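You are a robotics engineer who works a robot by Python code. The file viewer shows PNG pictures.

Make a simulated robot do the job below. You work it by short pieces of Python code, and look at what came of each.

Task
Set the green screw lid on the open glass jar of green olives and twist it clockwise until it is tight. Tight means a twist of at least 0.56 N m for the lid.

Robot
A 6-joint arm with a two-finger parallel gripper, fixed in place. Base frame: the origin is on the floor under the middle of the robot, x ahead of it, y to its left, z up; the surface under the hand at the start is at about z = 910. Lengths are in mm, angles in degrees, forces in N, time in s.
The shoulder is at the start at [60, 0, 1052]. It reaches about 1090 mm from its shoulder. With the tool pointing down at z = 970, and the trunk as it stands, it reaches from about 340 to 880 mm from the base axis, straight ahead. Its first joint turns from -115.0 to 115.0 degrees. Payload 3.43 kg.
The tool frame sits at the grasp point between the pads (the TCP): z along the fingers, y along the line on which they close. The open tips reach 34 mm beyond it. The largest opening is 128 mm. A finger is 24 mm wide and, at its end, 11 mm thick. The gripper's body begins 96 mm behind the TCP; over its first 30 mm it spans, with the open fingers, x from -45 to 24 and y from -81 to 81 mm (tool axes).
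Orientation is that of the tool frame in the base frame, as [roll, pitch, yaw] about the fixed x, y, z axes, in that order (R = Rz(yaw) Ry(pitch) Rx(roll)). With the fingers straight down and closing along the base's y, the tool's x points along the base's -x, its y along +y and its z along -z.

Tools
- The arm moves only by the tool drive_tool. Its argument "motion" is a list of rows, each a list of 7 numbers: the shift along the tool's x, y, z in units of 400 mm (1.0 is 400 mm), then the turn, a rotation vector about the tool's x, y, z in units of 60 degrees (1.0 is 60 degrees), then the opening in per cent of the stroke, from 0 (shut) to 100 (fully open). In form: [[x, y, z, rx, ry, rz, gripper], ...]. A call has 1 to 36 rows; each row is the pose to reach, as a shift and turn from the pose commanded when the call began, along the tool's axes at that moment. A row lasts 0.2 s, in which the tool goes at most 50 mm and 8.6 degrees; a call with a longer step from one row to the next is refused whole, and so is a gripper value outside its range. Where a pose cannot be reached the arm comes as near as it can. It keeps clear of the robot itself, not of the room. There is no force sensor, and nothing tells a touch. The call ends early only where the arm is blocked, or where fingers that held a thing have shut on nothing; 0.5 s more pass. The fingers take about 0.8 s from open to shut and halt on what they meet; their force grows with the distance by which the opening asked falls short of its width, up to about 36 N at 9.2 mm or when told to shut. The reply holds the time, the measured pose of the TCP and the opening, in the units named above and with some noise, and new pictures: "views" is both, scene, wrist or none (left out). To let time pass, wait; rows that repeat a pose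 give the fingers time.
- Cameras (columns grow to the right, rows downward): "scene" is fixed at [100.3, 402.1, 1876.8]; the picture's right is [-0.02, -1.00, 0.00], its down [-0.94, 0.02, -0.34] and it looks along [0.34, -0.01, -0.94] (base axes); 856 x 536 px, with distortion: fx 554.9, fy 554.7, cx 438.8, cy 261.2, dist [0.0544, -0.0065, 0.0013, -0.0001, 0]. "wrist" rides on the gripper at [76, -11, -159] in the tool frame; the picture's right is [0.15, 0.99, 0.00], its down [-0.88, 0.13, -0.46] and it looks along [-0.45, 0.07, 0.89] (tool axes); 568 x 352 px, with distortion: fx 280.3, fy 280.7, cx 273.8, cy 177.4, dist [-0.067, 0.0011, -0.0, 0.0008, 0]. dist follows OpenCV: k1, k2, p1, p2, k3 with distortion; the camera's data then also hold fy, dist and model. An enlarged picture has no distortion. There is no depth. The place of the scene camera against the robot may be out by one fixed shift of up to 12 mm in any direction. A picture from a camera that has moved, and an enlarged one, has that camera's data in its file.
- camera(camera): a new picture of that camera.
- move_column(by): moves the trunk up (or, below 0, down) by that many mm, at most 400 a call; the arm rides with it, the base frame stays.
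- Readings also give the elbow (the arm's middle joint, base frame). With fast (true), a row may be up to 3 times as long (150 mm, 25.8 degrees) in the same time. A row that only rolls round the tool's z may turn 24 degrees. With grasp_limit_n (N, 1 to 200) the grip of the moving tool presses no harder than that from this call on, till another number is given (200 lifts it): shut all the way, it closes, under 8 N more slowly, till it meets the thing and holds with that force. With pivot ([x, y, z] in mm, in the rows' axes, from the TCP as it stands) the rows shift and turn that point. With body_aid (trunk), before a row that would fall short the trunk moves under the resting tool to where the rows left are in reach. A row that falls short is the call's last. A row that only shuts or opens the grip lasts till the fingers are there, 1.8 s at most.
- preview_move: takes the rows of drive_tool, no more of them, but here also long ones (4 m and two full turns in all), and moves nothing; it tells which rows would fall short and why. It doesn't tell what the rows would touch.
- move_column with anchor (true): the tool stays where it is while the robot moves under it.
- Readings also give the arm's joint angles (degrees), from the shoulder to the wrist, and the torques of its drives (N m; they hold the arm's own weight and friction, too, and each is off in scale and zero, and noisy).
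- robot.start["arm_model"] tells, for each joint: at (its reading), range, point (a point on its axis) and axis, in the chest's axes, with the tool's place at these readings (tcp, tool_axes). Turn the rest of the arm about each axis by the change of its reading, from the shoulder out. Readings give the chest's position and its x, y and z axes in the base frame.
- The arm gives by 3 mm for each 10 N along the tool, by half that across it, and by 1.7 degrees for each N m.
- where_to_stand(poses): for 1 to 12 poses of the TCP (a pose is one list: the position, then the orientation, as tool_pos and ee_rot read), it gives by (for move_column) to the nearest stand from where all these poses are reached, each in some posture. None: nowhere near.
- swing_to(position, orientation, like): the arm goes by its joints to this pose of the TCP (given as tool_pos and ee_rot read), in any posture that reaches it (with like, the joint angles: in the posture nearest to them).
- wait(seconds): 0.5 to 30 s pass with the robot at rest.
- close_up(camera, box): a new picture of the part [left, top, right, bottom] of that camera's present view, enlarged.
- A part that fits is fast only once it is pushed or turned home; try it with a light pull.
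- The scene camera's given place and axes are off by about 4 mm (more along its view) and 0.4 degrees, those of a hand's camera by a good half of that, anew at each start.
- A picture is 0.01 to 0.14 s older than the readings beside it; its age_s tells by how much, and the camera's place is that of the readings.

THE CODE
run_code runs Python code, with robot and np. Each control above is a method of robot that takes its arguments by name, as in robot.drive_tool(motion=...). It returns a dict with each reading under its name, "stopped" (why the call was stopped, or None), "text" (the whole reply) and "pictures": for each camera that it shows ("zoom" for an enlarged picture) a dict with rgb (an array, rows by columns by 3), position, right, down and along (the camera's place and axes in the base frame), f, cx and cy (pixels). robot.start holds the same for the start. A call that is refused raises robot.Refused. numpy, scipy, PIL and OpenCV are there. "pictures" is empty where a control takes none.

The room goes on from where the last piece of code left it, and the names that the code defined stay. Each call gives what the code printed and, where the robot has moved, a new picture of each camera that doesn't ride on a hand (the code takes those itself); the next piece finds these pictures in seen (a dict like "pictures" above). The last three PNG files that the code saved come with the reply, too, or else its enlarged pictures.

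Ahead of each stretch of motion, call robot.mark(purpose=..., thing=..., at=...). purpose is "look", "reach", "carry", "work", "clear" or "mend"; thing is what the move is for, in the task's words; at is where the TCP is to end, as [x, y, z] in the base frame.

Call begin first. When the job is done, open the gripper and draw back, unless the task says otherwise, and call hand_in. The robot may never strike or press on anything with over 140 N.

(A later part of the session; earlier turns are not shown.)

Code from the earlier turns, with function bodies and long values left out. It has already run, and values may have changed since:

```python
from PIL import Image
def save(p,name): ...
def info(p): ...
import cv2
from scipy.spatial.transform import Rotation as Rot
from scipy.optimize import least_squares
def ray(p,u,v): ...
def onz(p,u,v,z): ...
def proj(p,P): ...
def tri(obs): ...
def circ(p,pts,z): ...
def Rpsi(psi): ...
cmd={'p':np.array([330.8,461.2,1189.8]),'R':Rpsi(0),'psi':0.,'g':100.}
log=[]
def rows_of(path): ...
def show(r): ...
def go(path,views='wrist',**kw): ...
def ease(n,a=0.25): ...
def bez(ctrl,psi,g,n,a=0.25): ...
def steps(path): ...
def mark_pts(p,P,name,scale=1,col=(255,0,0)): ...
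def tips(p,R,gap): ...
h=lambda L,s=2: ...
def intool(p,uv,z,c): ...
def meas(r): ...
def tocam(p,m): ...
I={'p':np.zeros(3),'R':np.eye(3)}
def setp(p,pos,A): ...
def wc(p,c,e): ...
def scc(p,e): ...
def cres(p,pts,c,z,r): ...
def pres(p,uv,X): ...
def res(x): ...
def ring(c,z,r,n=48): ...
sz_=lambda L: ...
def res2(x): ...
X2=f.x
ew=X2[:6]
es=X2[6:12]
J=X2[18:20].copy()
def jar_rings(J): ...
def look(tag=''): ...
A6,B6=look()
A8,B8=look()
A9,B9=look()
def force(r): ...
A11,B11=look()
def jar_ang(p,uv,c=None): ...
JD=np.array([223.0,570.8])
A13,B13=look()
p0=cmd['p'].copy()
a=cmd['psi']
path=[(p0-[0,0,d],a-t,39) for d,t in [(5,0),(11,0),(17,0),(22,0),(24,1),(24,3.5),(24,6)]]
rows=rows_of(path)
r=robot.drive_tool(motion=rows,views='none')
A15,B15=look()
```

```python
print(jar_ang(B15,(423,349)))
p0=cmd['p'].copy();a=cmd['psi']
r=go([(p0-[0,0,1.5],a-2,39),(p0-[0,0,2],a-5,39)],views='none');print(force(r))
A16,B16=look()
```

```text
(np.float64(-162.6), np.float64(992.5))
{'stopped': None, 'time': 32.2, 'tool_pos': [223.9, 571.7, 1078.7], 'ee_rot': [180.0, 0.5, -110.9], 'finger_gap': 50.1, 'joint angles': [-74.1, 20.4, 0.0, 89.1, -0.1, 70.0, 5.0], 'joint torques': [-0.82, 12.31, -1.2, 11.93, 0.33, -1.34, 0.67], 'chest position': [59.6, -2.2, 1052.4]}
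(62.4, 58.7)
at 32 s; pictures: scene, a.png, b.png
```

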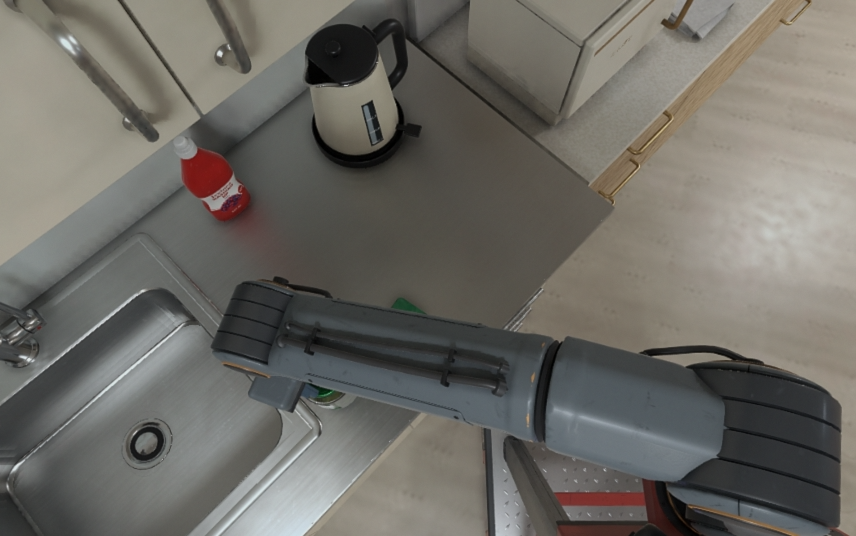

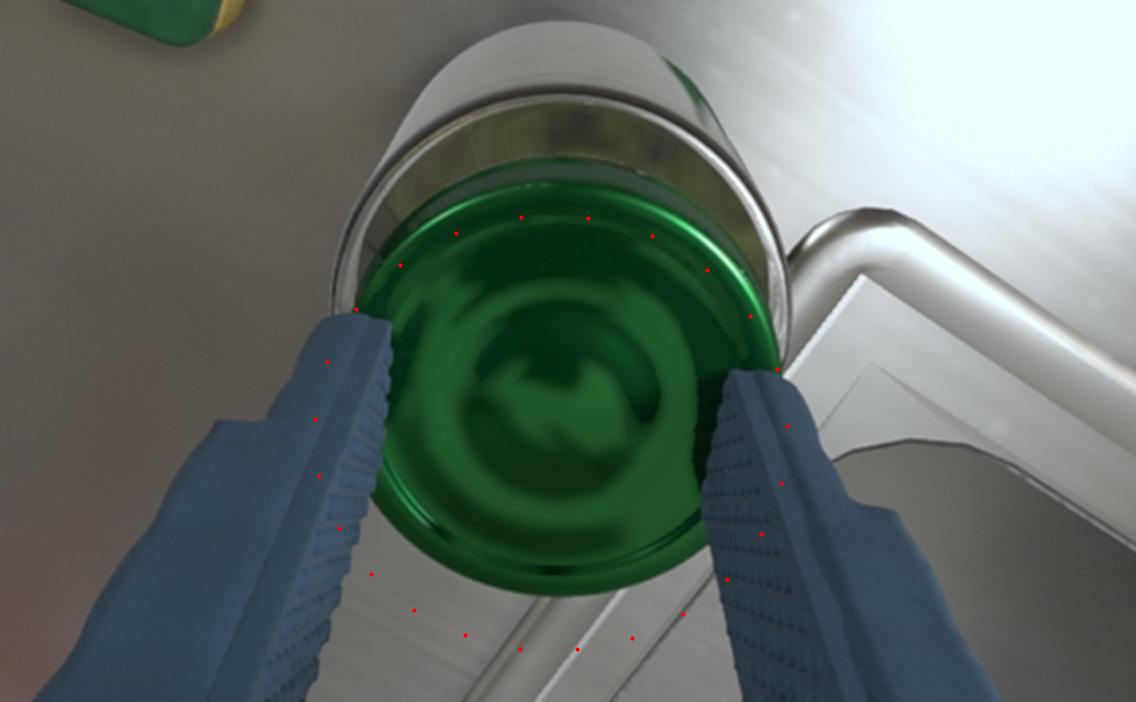

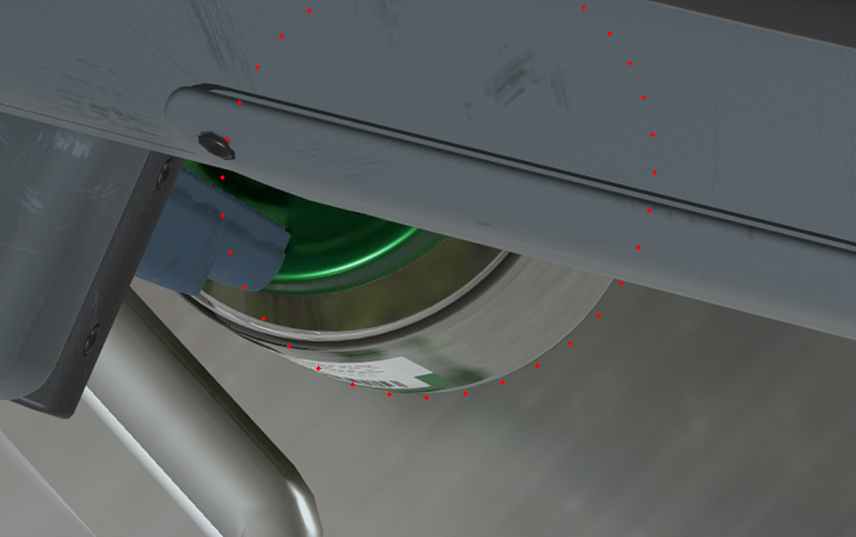

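```python
print(jar_ang(B16,(402,356)))
for k in range(2):
    r=robot.wait(seconds=0.5);show(r);print(force(r))
```

```text
(np.float64(-168.1), np.float64(991.0))
{'stopped': None, 'time': 32.7, 'tool_pos': [223.9, 571.7, 1078.7], 'ee_rot': [179.9, 0.6, -111.1], 'finger_gap': 50.1, 'joint angles': [-74.1, 20.4, 0.0, 89.1, -0.1, 70.0, 5.1], 'joint torques': [-0.68, 12.02, -1.28, 12.21, 0.16, -1.39, 0.63], 'chest position': [59.6, -2.3, 1052.4]}
(61.9, 59.4)
{'stopped': None, 'time': 33.2, 'tool_pos': [223.9, 571.7, 1078.7], 'ee_rot': [180.0, 0.6, -111.2], 'finger_gap': 50.1, 'joint angles': [-74.1, 20.4, 0.0, 89.1, -0.1, 70.0, 5.3], 'joint torques': [-0.61, 11.75, -1.34, 12.1, 0.16, -1.34, 0.59], 'chest position': [59.6, -2.3, 1052.4]}
(61.5, 59.1)
at 33 s; pictures: scene
```

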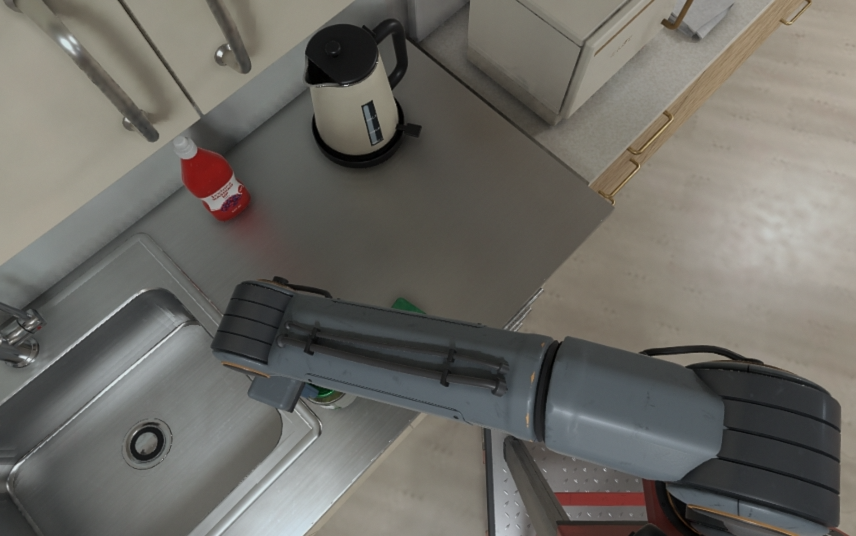

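```python
am=robot.start['arm_model'];at=np.array(am['at']);PT=np.array(am['point']);AX=np.array(am['axis'])
def fk(q):
    R=np.eye(3);t=np.zeros(3);ax=[];pt=[]
    for i in range(7):
        ax.append(R@AX[i]);pt.append(R@PT[i]+t)
        Ri=Rot.from_rotvec(AX[i]*np.radians(q[i]-at[i])).as_matrix()
        t=t+R@(PT[i]-Ri@PT[i]);R=R@Ri
    return R@np.array(am['tcp'])+t,R@np.array(am['tool_axes']).T,np.array(ax),np.array(pt)
idx=[0,1,3,4,5,6]
def ik(p,R,q0):
    def f(x):
        q=np.zeros(7);q[idx]=x;a,b,_,_=fk(q);return np.r_[a-p,300*Rot.from_matrix(b@R.T).as_rotvec()]
    q=np.zeros(7);q[idx]=least_squares(f,np.array(q0)[idx]).x;return q
ch=np.array([61.2,-.1,1052.1])
for c,r_ in log[4:]:
    q=ik(c['p']-ch,c['R'],r_['joint angles']);print(round(c['p'][2],1),(q-np.array(r_['joint angles']))[[1,3,5,6]],np.array(r_['joint torques'])[[1,3,5,6]])
for dz in (-300,-150,0,120,220):
    q=ik(np.array([224,571,1079])-ch-[0,0,dz],Rpsi(74),r['joint angles']);p,_,ax,pt=fk(q)
    print(dz,q,[round(np.cross(ax[i],p-pt[i])[2]) for i in (1,3)])
# unwrap lid edge and label about the jar axis, from the scene close-ups
def unwrap(p,rad,z0,z1,nz):
    a=np.radians(np.linspace(-215,-115,1000));zz=np.linspace(z1,z0,nz);rr=np.linspace(*rad,nz)
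    P=np.stack([J[0]+.5+rr[:,None]*np.cos(a),J[1]+.3+rr[:,None]*np.sin(a),zz[:,None]+0*a],-1)
    uv=proj(scc(p,es),P.reshape(-1,3)).reshape(nz,1000,2).astype('float32')
    return cv2.remap(np.ascontiguousarray(p['rgb']),uv[...,0],uv[...,1],cv2.INTER_CUBIC)
ims=[np.r_[np.clip(unwrap(b,(32,38),1034,1034,70)*2.5,0,255).astype('uint8'),unwrap(b,(42.4,42.4),925,1000,60)] for b in (B6,B8,B9,B11,B13,B15,B16)]
Image.fromarray(np.concatenate(ims)).save('u.png')
```

```text
1082.0 [ 0.1  -0.38  0.28  0.27] [-24.46 -11.89  -0.09   0.01]
1064.0 [ 0.32  0.35 -0.47  0.21] [-16.89  -6.98  -0.65   0.03]
1064.0 [ 0.12  0.35 -0.57  0.32] [-18.59  -8.53  -0.38   0.  ]
1056.0 [ 0.34  1.02 -1.36  0.51] [-9.83 -2.7  -1.04  0.09]
1055.5 [ 0.35  1.06 -1.32  0.91] [-10.36  -1.95  -0.42   0.37]
1043.0 [ 1.08  1.37 -1.75  0.71] [ 3.64  6.85 -0.58  0.3 ]
1041.5 [ 0.84  1.49 -1.94  1.01] [-0.16  5.03 -0.51  0.45]
1086.0 [ 0.11 -0.11  0.09  0.03] [-23.65 -11.96  -0.06   0.07]
1050.0 [ 1.16  2.39 -3.06 -0.02] [15.83 13.96 -1.76  0.01]
1047.0 [ 1.39  2.84 -3.82  4.48] [-20.25  -9.37  -0.39   0.17]
1054.2 [ 0.9   2.19 -2.59  1.18] [12.31 11.93 -1.34  0.67]
-300 [-74.1   29.27   0.    33.03   0.   117.7    0.1 ] [-594, -353]
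-150 [-74.1   18.8    0.    70.87   0.    90.33   0.1 ] [-594, -420]
0 [-74.1   20.33   0.    89.2    0.    70.46   0.1 ] [-594, -410]
120 [-74.1   26.28   0.    97.7    0.    56.03   0.09] [-594, -371]
220 [-74.1   33.86   0.   101.17   0.    44.97   0.09] [-594, -326]
at 33 s; pictures: u.png
```

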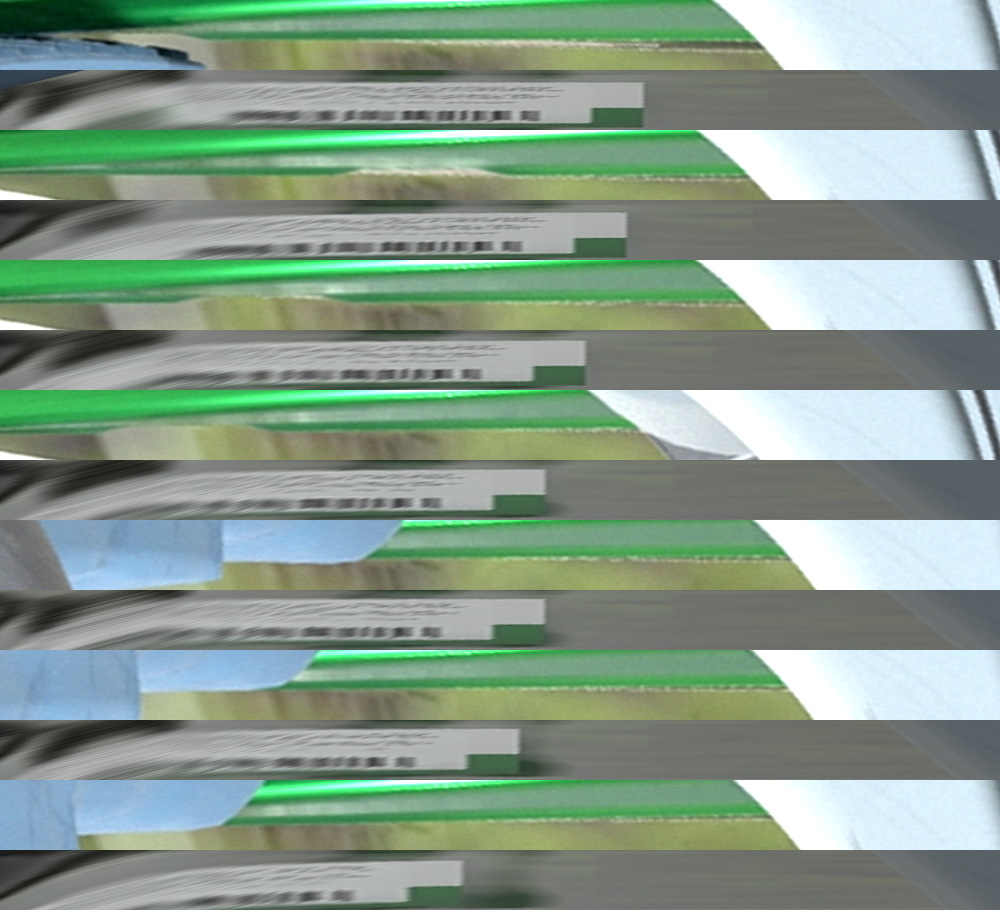

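```python
robot.mark(purpose='reach',thing='green screw lid',at=[222.5,571,1088])
p0=cmd['p'].copy();a=cmd['psi']
r=go([(p0+[dx,0,d],a+t,39) for dx,d,t in [(0,6,.5),(0,15,.9),(0,24,1),(-.5,31,1),(-1.5,35,6),(-2,36,11)]],views='none');print(force(r))
if not r['stopped']:
    r=robot.move_column(by=220,anchor=True);print(r['text'])
r17=r
A17,B17=look()
```

```text
{'stopped': None, 'time': 34.8, 'tool_pos': [222.3, 573.2, 1090.2], 'ee_rot': [179.8, 0.0, -101.1], 'finger_gap': 50.1, 'joint angles': [-74.2, 20.0, 0.0, 88.3, 0.1, 71.6, -4.7], 'joint torques': [-1.23, -23.9, -1.32, -11.59, -0.15, -0.08, 0.06], 'chest position': [60.8, -0.6, 1050.9]}
(1.3, 0.8)
time: 38.5
tool_pos: [222.6, 572.8, 1087.6]
ee_rot: [179.9, 0.1, -101.2]
finger_gap: 50.1
joint angles: [-68.7, 35.0, 0.0, 97.1, 0.1, 47.8, -10.2]
joint torques: [-1.43, -28.71, -1.21, -9.91, -0.02, 0.05, -0.01]
elbow: [98.2, 253.9, 1591.5]
trunk travel left (down, up): [-787.0, 3.0]
chest position: [-0.2, 1.0, 1269.5]
chest axes: [[1.0, 0.0, 0.0], [0.0, 1.0, -0.0002], [0.0, 0.0002, 1.0]]
at 38 s; pictures: scene, a.png, b.png
```

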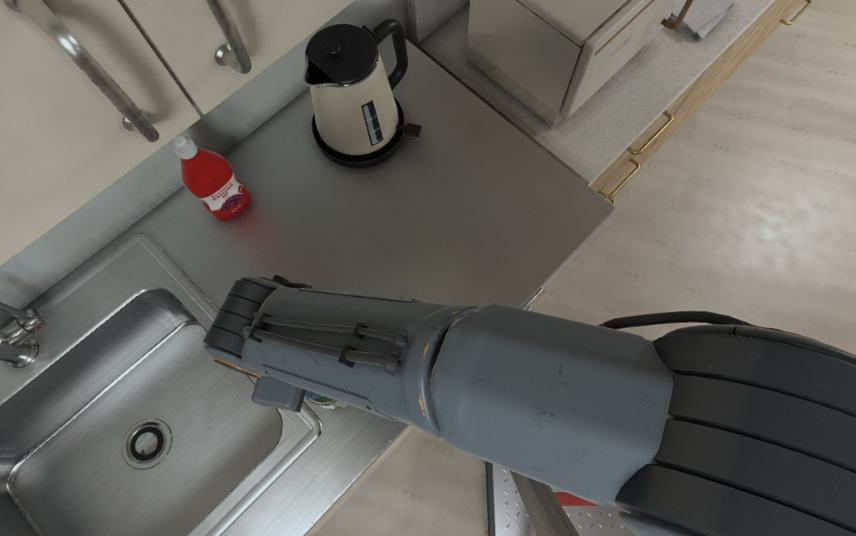

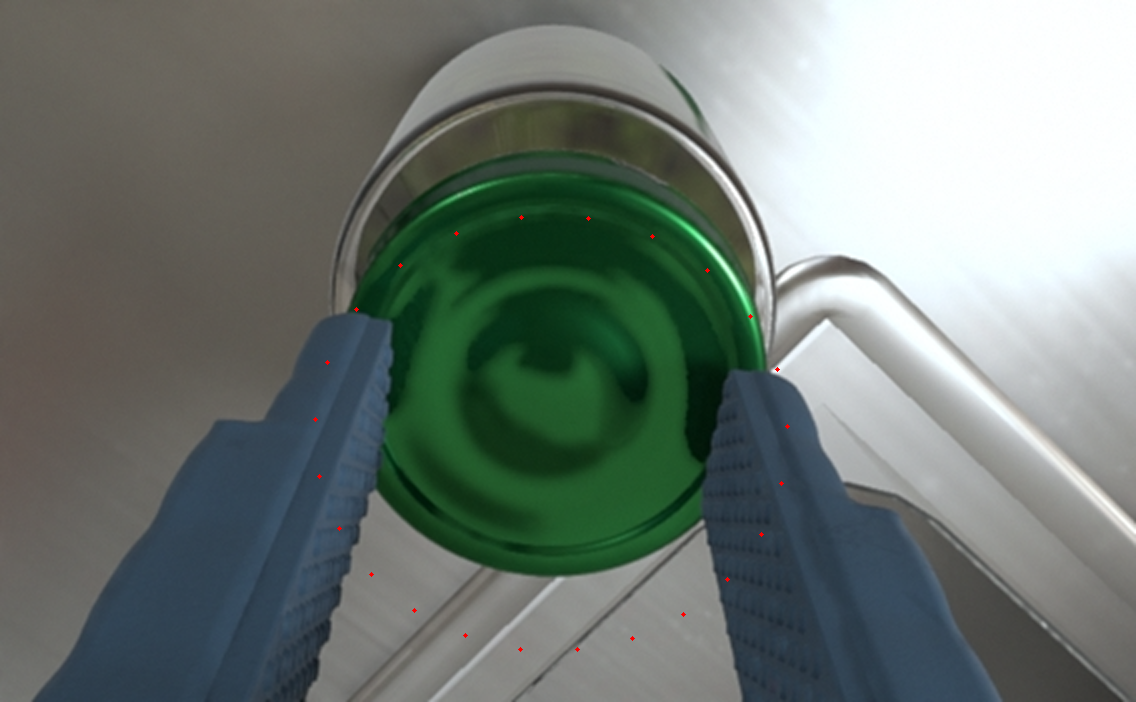

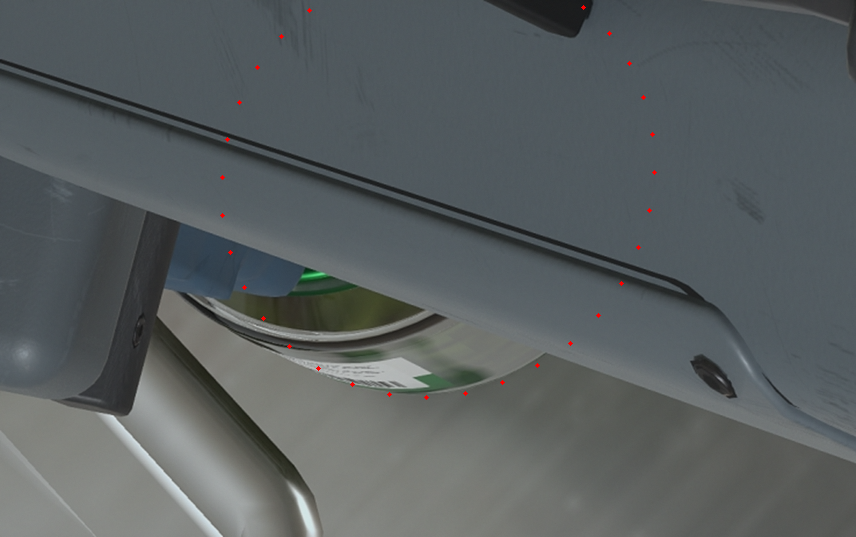

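```python
def force(r):
    t=r['joint torques'];return round((t[1]+28.8)/.614,1),round((t[3]+9.9)/.343,1)
robot.mark(purpose='work',thing='green screw lid',at=[222.5,571.5,1079])
p0=cmd['p'].copy();a=cmd['psi']
r=go([(p0+[-.4,-1.2,-d],a-t,39) for d,t in [(4,0),(9,0),(16,0),(24,0),(31,0),(36,0),(37.5,1),(37.5,4),(37.5,7),(37.5,10)]],views='none');print(force(r))
A18,B18=look()
```

```text
{'stopped': None, 'time': 41.1, 'tool_pos': [221.6, 573.5, 1081.1], 'ee_rot': [180.0, 0.7, -110.0], 'finger_gap': 50.1, 'joint angles': [-68.8, 35.9, 0.0, 97.2, 0.1, 46.4, -1.2], 'joint torques': [1.03, 10.2, -1.37, 10.27, -0.25, -1.28, 0.65], 'chest position': [-1.6, -1.4, 1270.6]}
(63.5, 58.8)
at 41 s; pictures: scene, a.png, b.png
```

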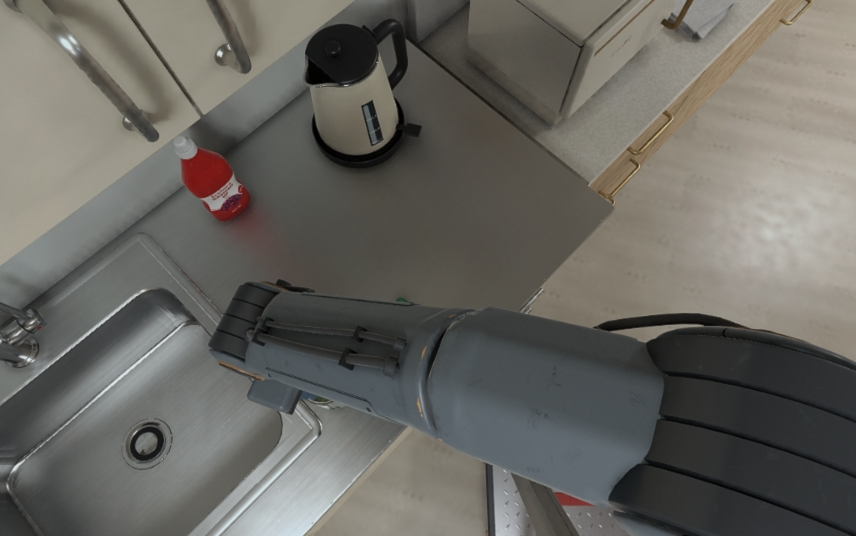

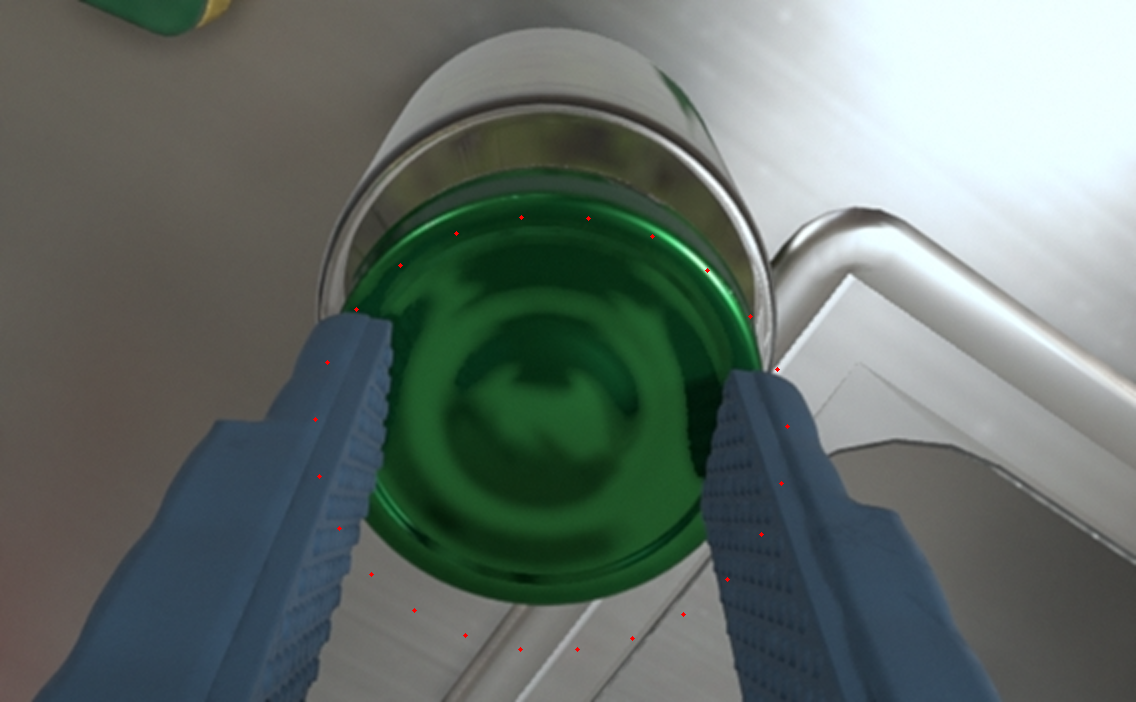

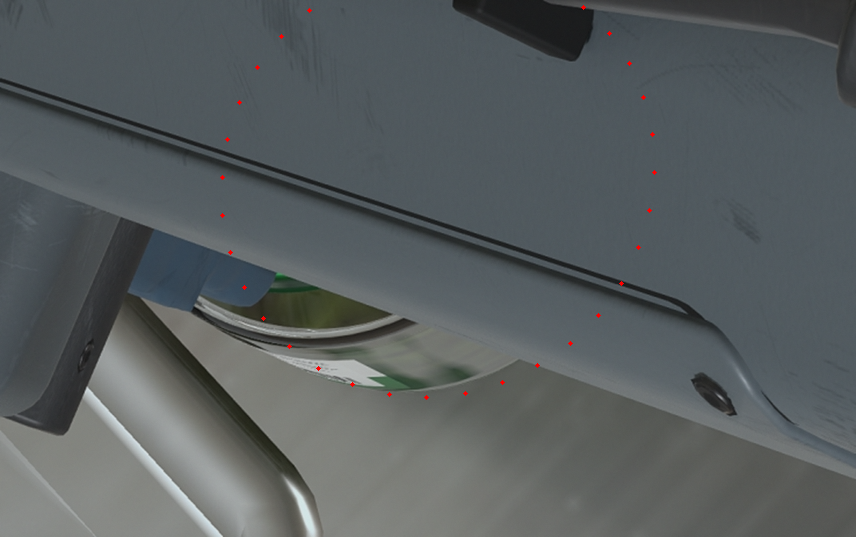

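```python
print(jar_ang(B18,(355,360)))
SP=X2[25:33].reshape(4,2);print(SP,SP.mean(0),X2[33])
robot.mark(purpose='reach',thing='green screw lid',at=[222,571,1068])
p0=cmd['p'].copy();a=cmd['psi'];print(p0,a)
xy=p0[:2]
r=go([((*xy,z),a+t,g) for z,t,g in [(1060,.6,39),(1071,1,39),(1082,1.2,39),(1089,1.2,39),(1092,1.2,50),(1092,1.2,67),(1092,1.2,67),(1091,1.2,67),(1088,1.2,67),(1081,1.2,67),(1074,1.2,67),(1070,1.2,67)]],views='none');print(force(r))
A19,B19=look()
```

```text
(np.float64(-178.6), np.float64(994.3))
[[364.6  463.41]
 [329.37 414.99]
 [255.52 466.9 ]
 [291.12 516.23]] [310.16 465.38] 938.9923672726466
[ 221.9  570.1 1052.7] 68.9
{'stopped': None, 'time': 44.1, 'tool_pos': [220.9, 571.5, 1069.0], 'ee_rot': [-179.9, 0.0, -110.0], 'finger_gap': 86.0, 'joint angles': [-68.7, 36.5, 0.0, 97.7, 0.0, 45.7, -1.3], 'joint torques': [-0.99, -29.01, -1.33, -9.58, -0.09, -0.12, 0.0], 'chest position': [0.3, -1.2, 1270.4]}
(-0.3, 0.9)
at 44 s; pictures: scene, a.png, b.png
```

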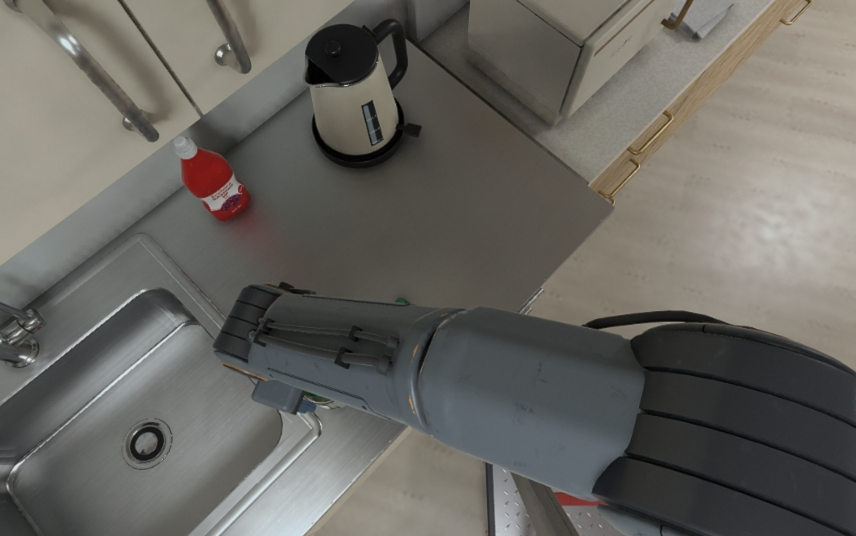

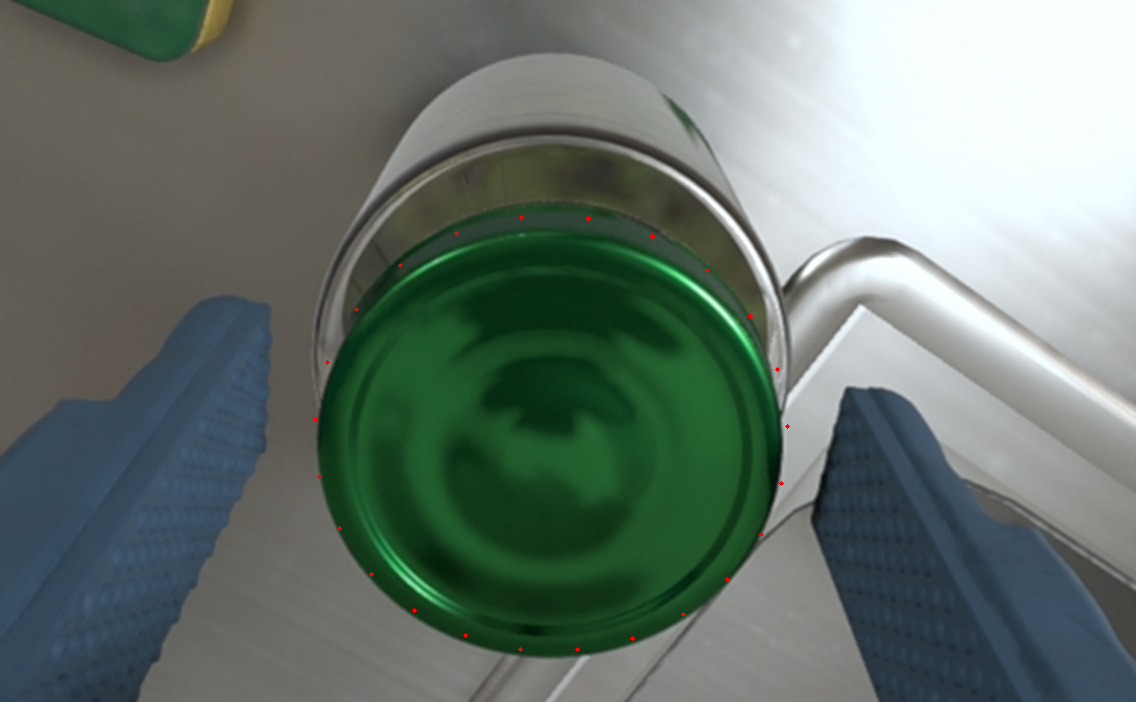

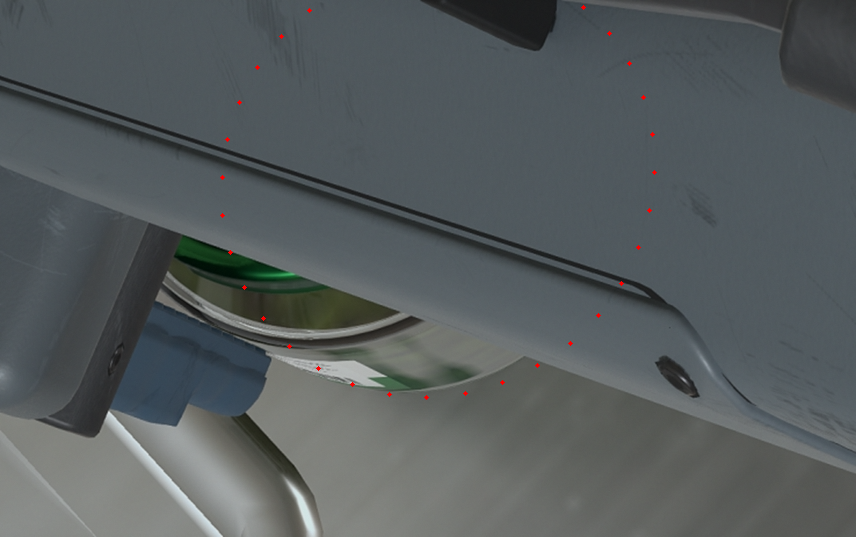

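```python
a=cmd['psi'];G=np.array([222.9,572.1,1067.0])
r=go([(G,a,62),(G,a,0)],views='none');print(force(r));rG=r
A20,B20=look()
if not r['stopped'] and 68<r['finger_gap']<72:
    SC=np.array([310.4,466.0])
    robot.mark(purpose='carry',thing='glass jar of green olives',at=[310.4,466,1096])
    path=bez([(*G[:2],1128),(*SC,1130),(*SC,1102)],a+30,0,11,a=0.3);print(steps(path))
    r=go(path);r21=r
    Image.fromarray(r['pictures']['wrist']['rgb']).resize((1136,704),Image.LANCZOS).save('b.png')
    A21=robot.close_up(camera='wrist',box=[165,65,385,215])['pictures']['zoom']
    mark_pts(wc(A21,cmd,ew),np.r_[np.c_[SP,np.full(4,939)],ring(SC,cmd['p'][2]-21,34.8,24)],'a.png',2)
```

```text
{'stopped': None, 'time': 45.5, 'tool_pos': [223.0, 571.3, 1065.3], 'ee_rot': [-179.9, -0.1, -110.0], 'finger_gap': 69.4, 'joint angles': [-68.6, 37.1, 0.0, 97.2, 0.0, 45.7, -1.4], 'joint torques': [0.34, -28.03, -1.28, -10.19, -0.39, -0.25, -0.02], 'chest position': [0.2, -1.2, 1270.4]}
(1.3, -0.8)
(np.float64(26.883319606108277), np.float64(3.8961038961039094))
{'stopped': None, 'time': 48.2, 'tool_pos': [308.2, 467.0, 1099.9], 'ee_rot': [-179.9, 0.1, -80.0], 'finger_gap': 69.4, 'joint angles': [-56.4, 28.2, 0.0, 107.2, 0.0, 44.4, -43.7], 'joint torques': [-0.61, -30.43, -1.48, -12.62, -0.17, -0.21, 0.06], 'chest position': [0.3, -1.0, 1270.4]}
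at 48 s; pictures: scene, b.png, a.png
```

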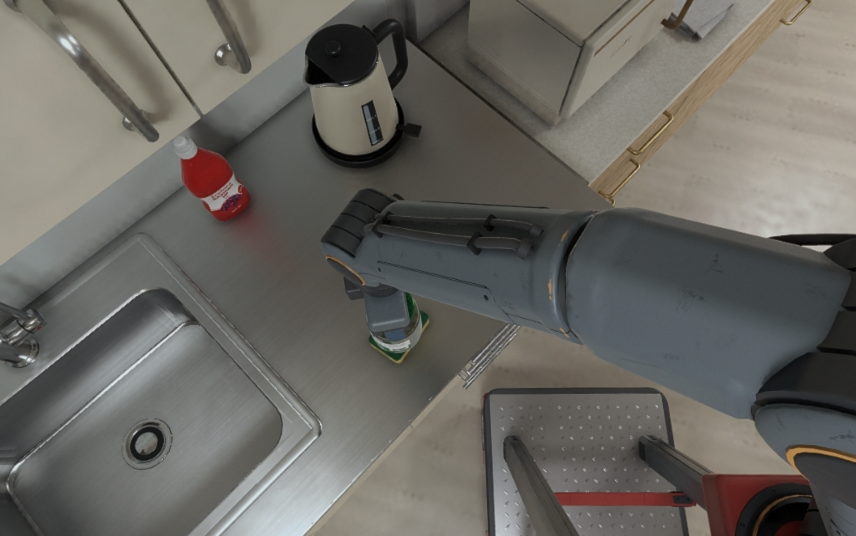

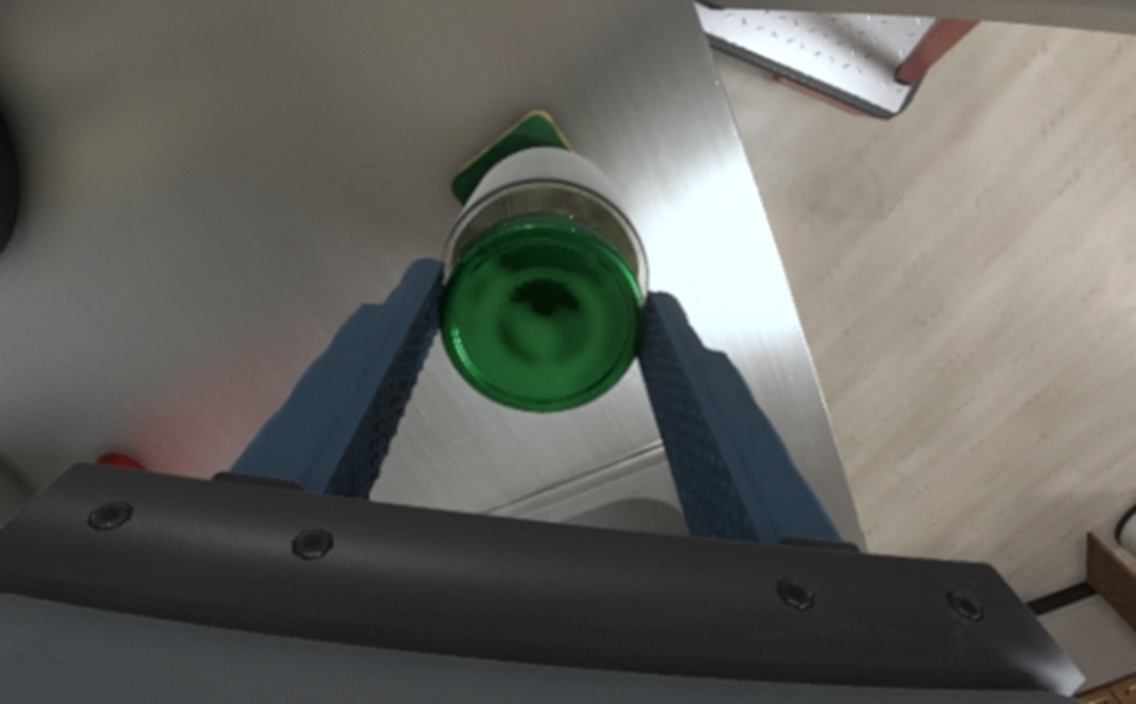

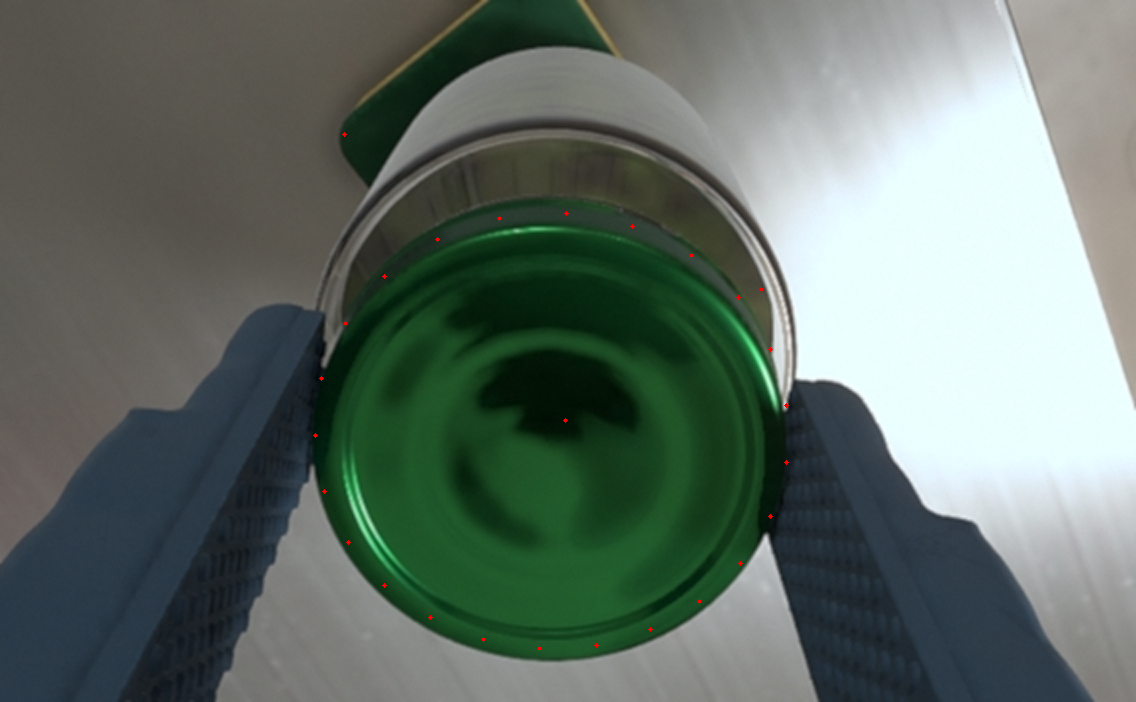

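```python
p_,_,ax,pt=fk(np.array(r21['joint angles']));lev=[-np.cross(ax[i],p_-pt[i])[2]/1000 for i in (1,3)];print(lev)
def force(r):
    t=r['joint torques'];return round((t[1]+30.43)/lev[0],1),round((t[3]+12.62)/lev[1],1)
def look2():
    a=robot.close_up(camera='wrist',box=[150,45,400,215])['pictures']['zoom']
    b=robot.close_up(camera='scene',box=[345,300,455,370])['pictures']['zoom']
    mark_pts(wc(a,I,ew),ring((-2,0),21,34.8,24),'a.png',2); mark_pts(scc(b,es),np.c_[SP,np.full(4,939)],'b.png',1)
    return a,b
A21,B21=look2();save(B21,'c.png')
a=cmd['psi']
r=go([((*SC,z),a,0) for z in (1099,1095,1090,1085,1081,1079)],views='none');print(force(r))
A22,B22=look2()
```

```text
[np.float64(0.5596551125103998), np.float64(0.32498064207082344)]
{'stopped': None, 'time': 49.8, 'tool_pos': [310.6, 467.8, 1087.2], 'ee_rot': [-179.9, 0.2, -80.0], 'finger_gap': 69.4, 'joint angles': [-56.3, 29.6, 0.0, 107.0, 0.1, 43.2, -43.7], 'joint torques': [-0.61, -16.73, -1.37, -5.21, -0.02, -0.48, -0.01], 'chest position': [0.1, -1.6, 1270.5]}
(np.float64(24.5), np.float64(22.8))
at 50 s; pictures: scene, c.png, a.png, b.png
```

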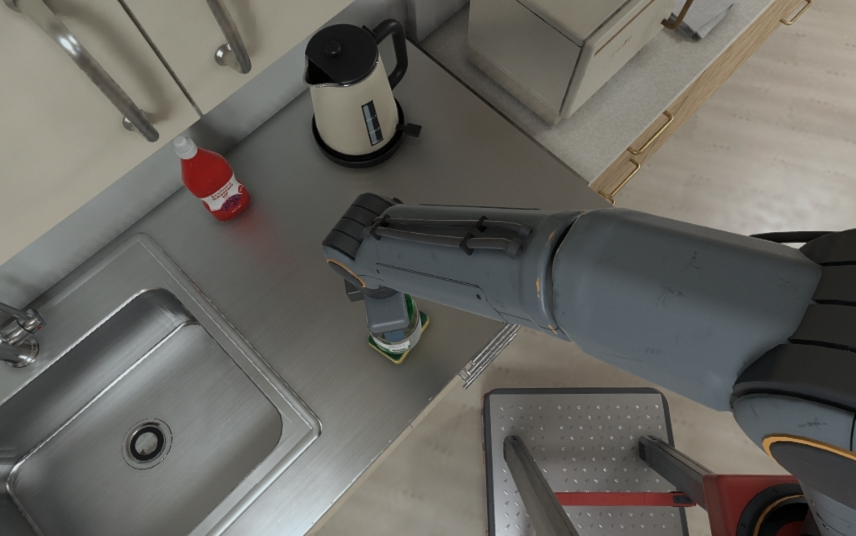

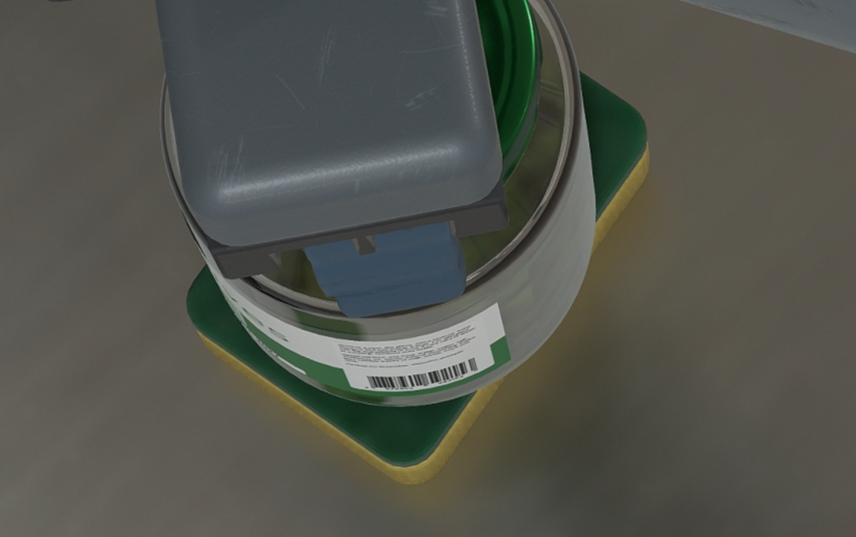

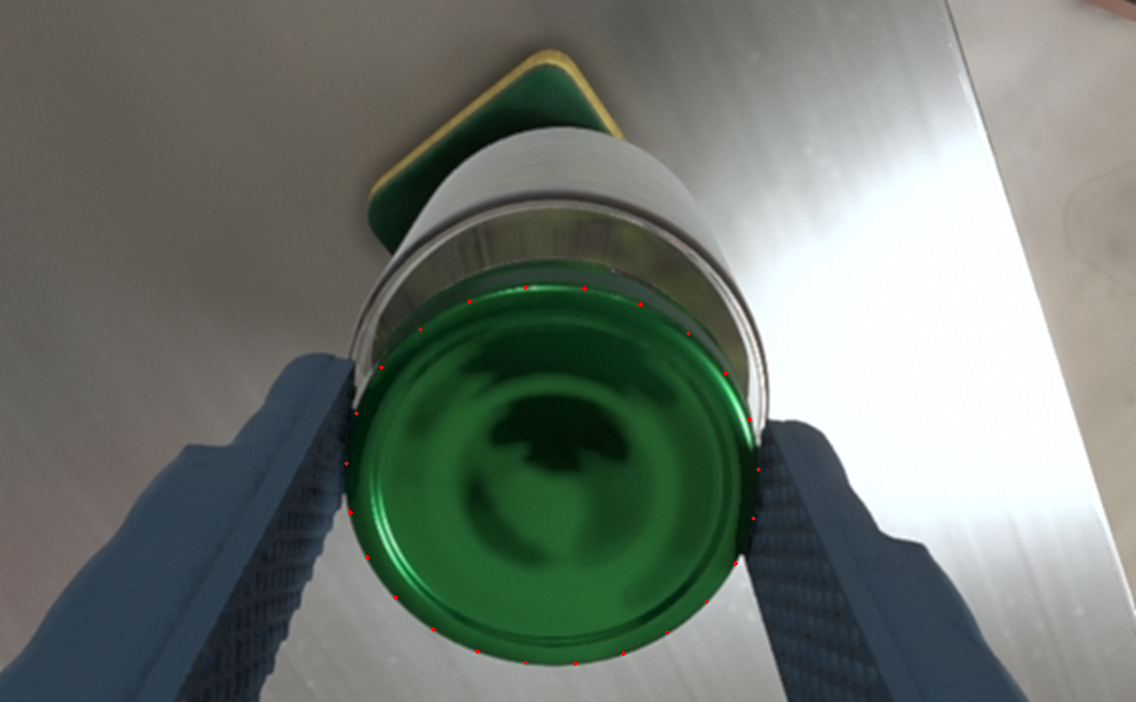

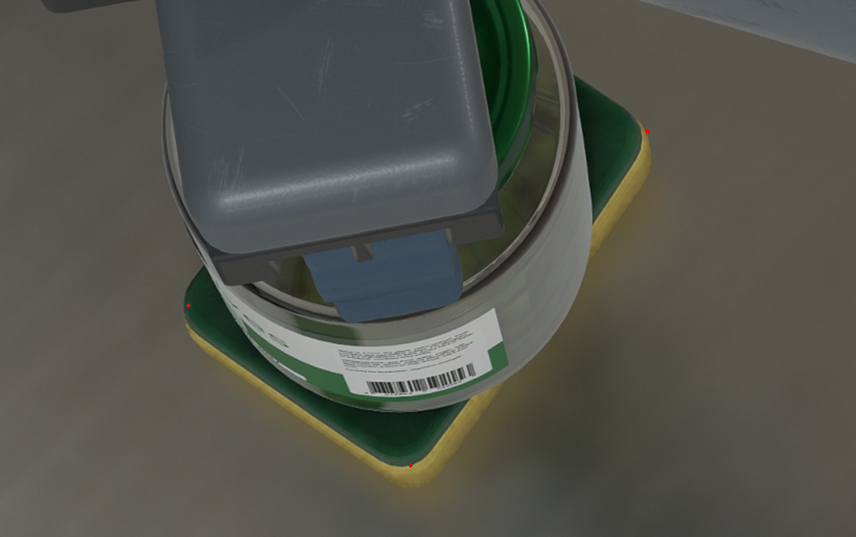

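```python
robot.mark(purpose='work',thing='green screw lid',at=[310.4,466,1084])
a=cmd['psi']
r=go([((*SC,z),a-t,0) for z,t in ((1075,0),(1071,0),(1069,1),(1069,4.5),(1069,8))],views='none');print(force(r))
A23,B23=look2()
```

```text
{'stopped': None, 'time': 51.2, 'tool_pos': [310.0, 468.0, 1082.5], 'ee_rot': [-179.9, 0.6, -88.0], 'finger_gap': 69.4, 'joint angles': [-56.3, 30.0, 0.0, 107.3, 0.3, 42.3, -36.0], 'joint torques': [-1.41, -10.97, -1.26, -0.94, 0.02, -0.4, 0.21], 'chest position': [-0.9, -0.8, 1271.5]}
(np.float64(34.8), np.float64(35.9))
at 51 s; pictures: scene, a.png, b.png
```

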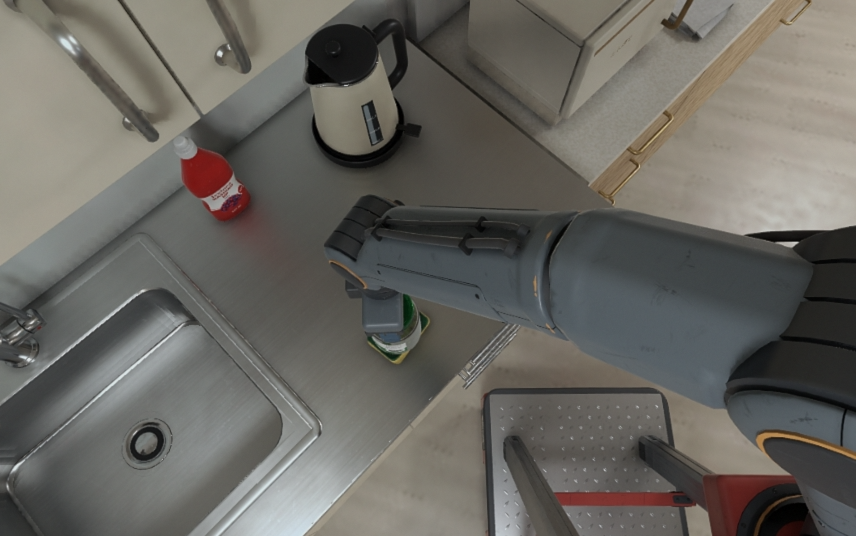

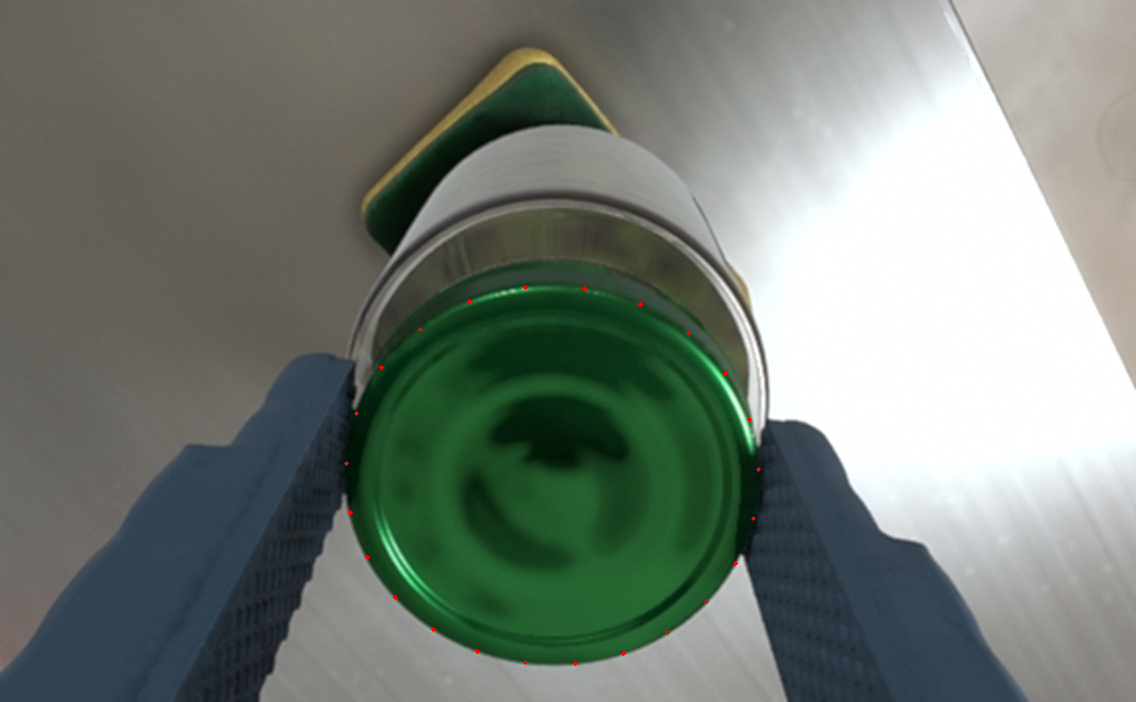

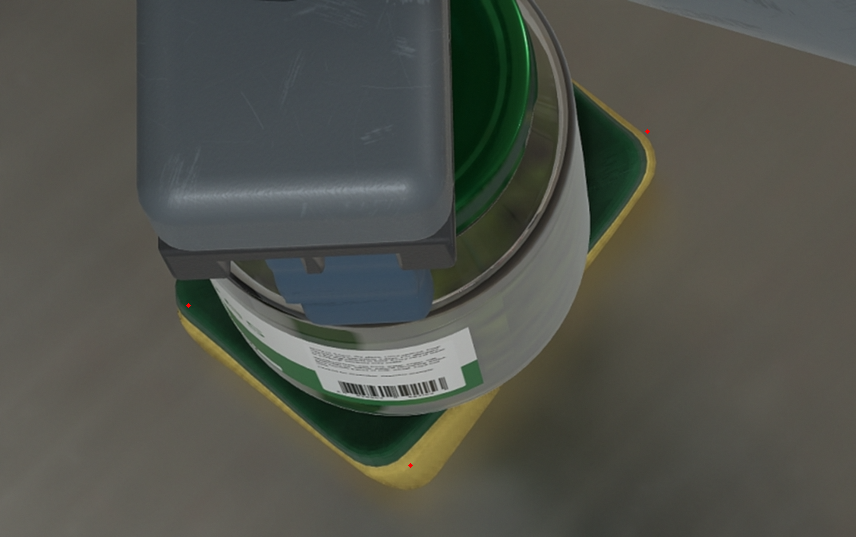

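```python
a=cmd['psi']
r=go([((*SC,z),a-t,0) for z,t in ((1068,3),(1067,7),(1066,11),(1066,14))],views='none');print(force(r))
A24,B24=look2()
```

```text
{'stopped': None, 'time': 52.5, 'tool_pos': [311.2, 467.5, 1080.5], 'ee_rot': [179.9, 0.7, -101.6], 'finger_gap': 69.7, 'joint angles': [-56.2, 30.1, 0.0, 107.3, 0.5, 42.0, -22.6], 'joint torques': [-1.03, -7.65, -1.23, 0.54, 0.07, -0.21, 0.41], 'chest position': [-0.8, -0.8, 1271.5]}
(np.float64(40.7), np.float64(40.5))
at 52 s; pictures: scene, a.png, b.png
```

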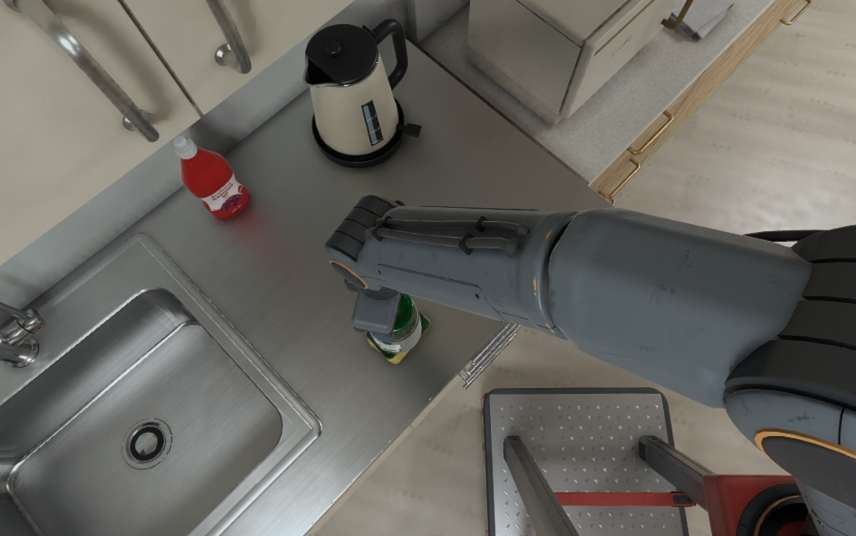

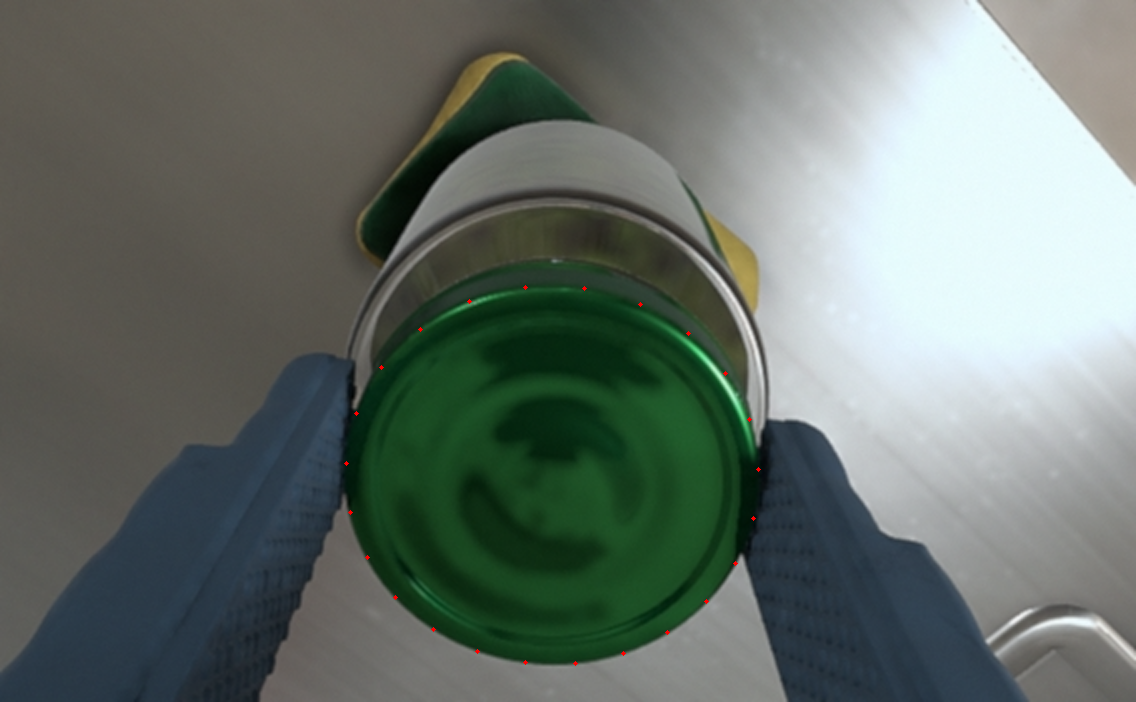

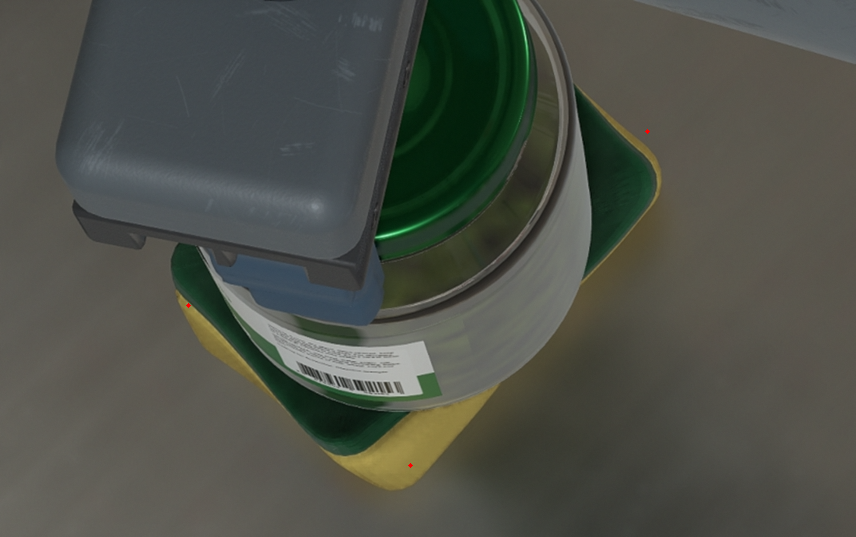

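```python
a=cmd['psi']
r=go([((*SC,z),a-t,0) for z,t in ((1065,3),(1064,7),(1063.5,11),(1063.5,14))],views='none');print(force(r))
A25,B25=look2()
```

```text
{'stopped': None, 'time': 53.8, 'tool_pos': [310.4, 468.5, 1080.2], 'ee_rot': [-179.9, 0.9, -114.8], 'finger_gap': 69.7, 'joint angles': [-56.4, 30.2, 0.0, 107.2, 0.1, 41.8, -8.8], 'joint torques': [0.11, -5.66, -1.23, 2.85, 0.21, 0.09, 0.43], 'chest position': [-0.9, -0.8, 1271.5]}
(np.float64(44.3), np.float64(47.6))
at 54 s; pictures: scene, a.png, b.png
```

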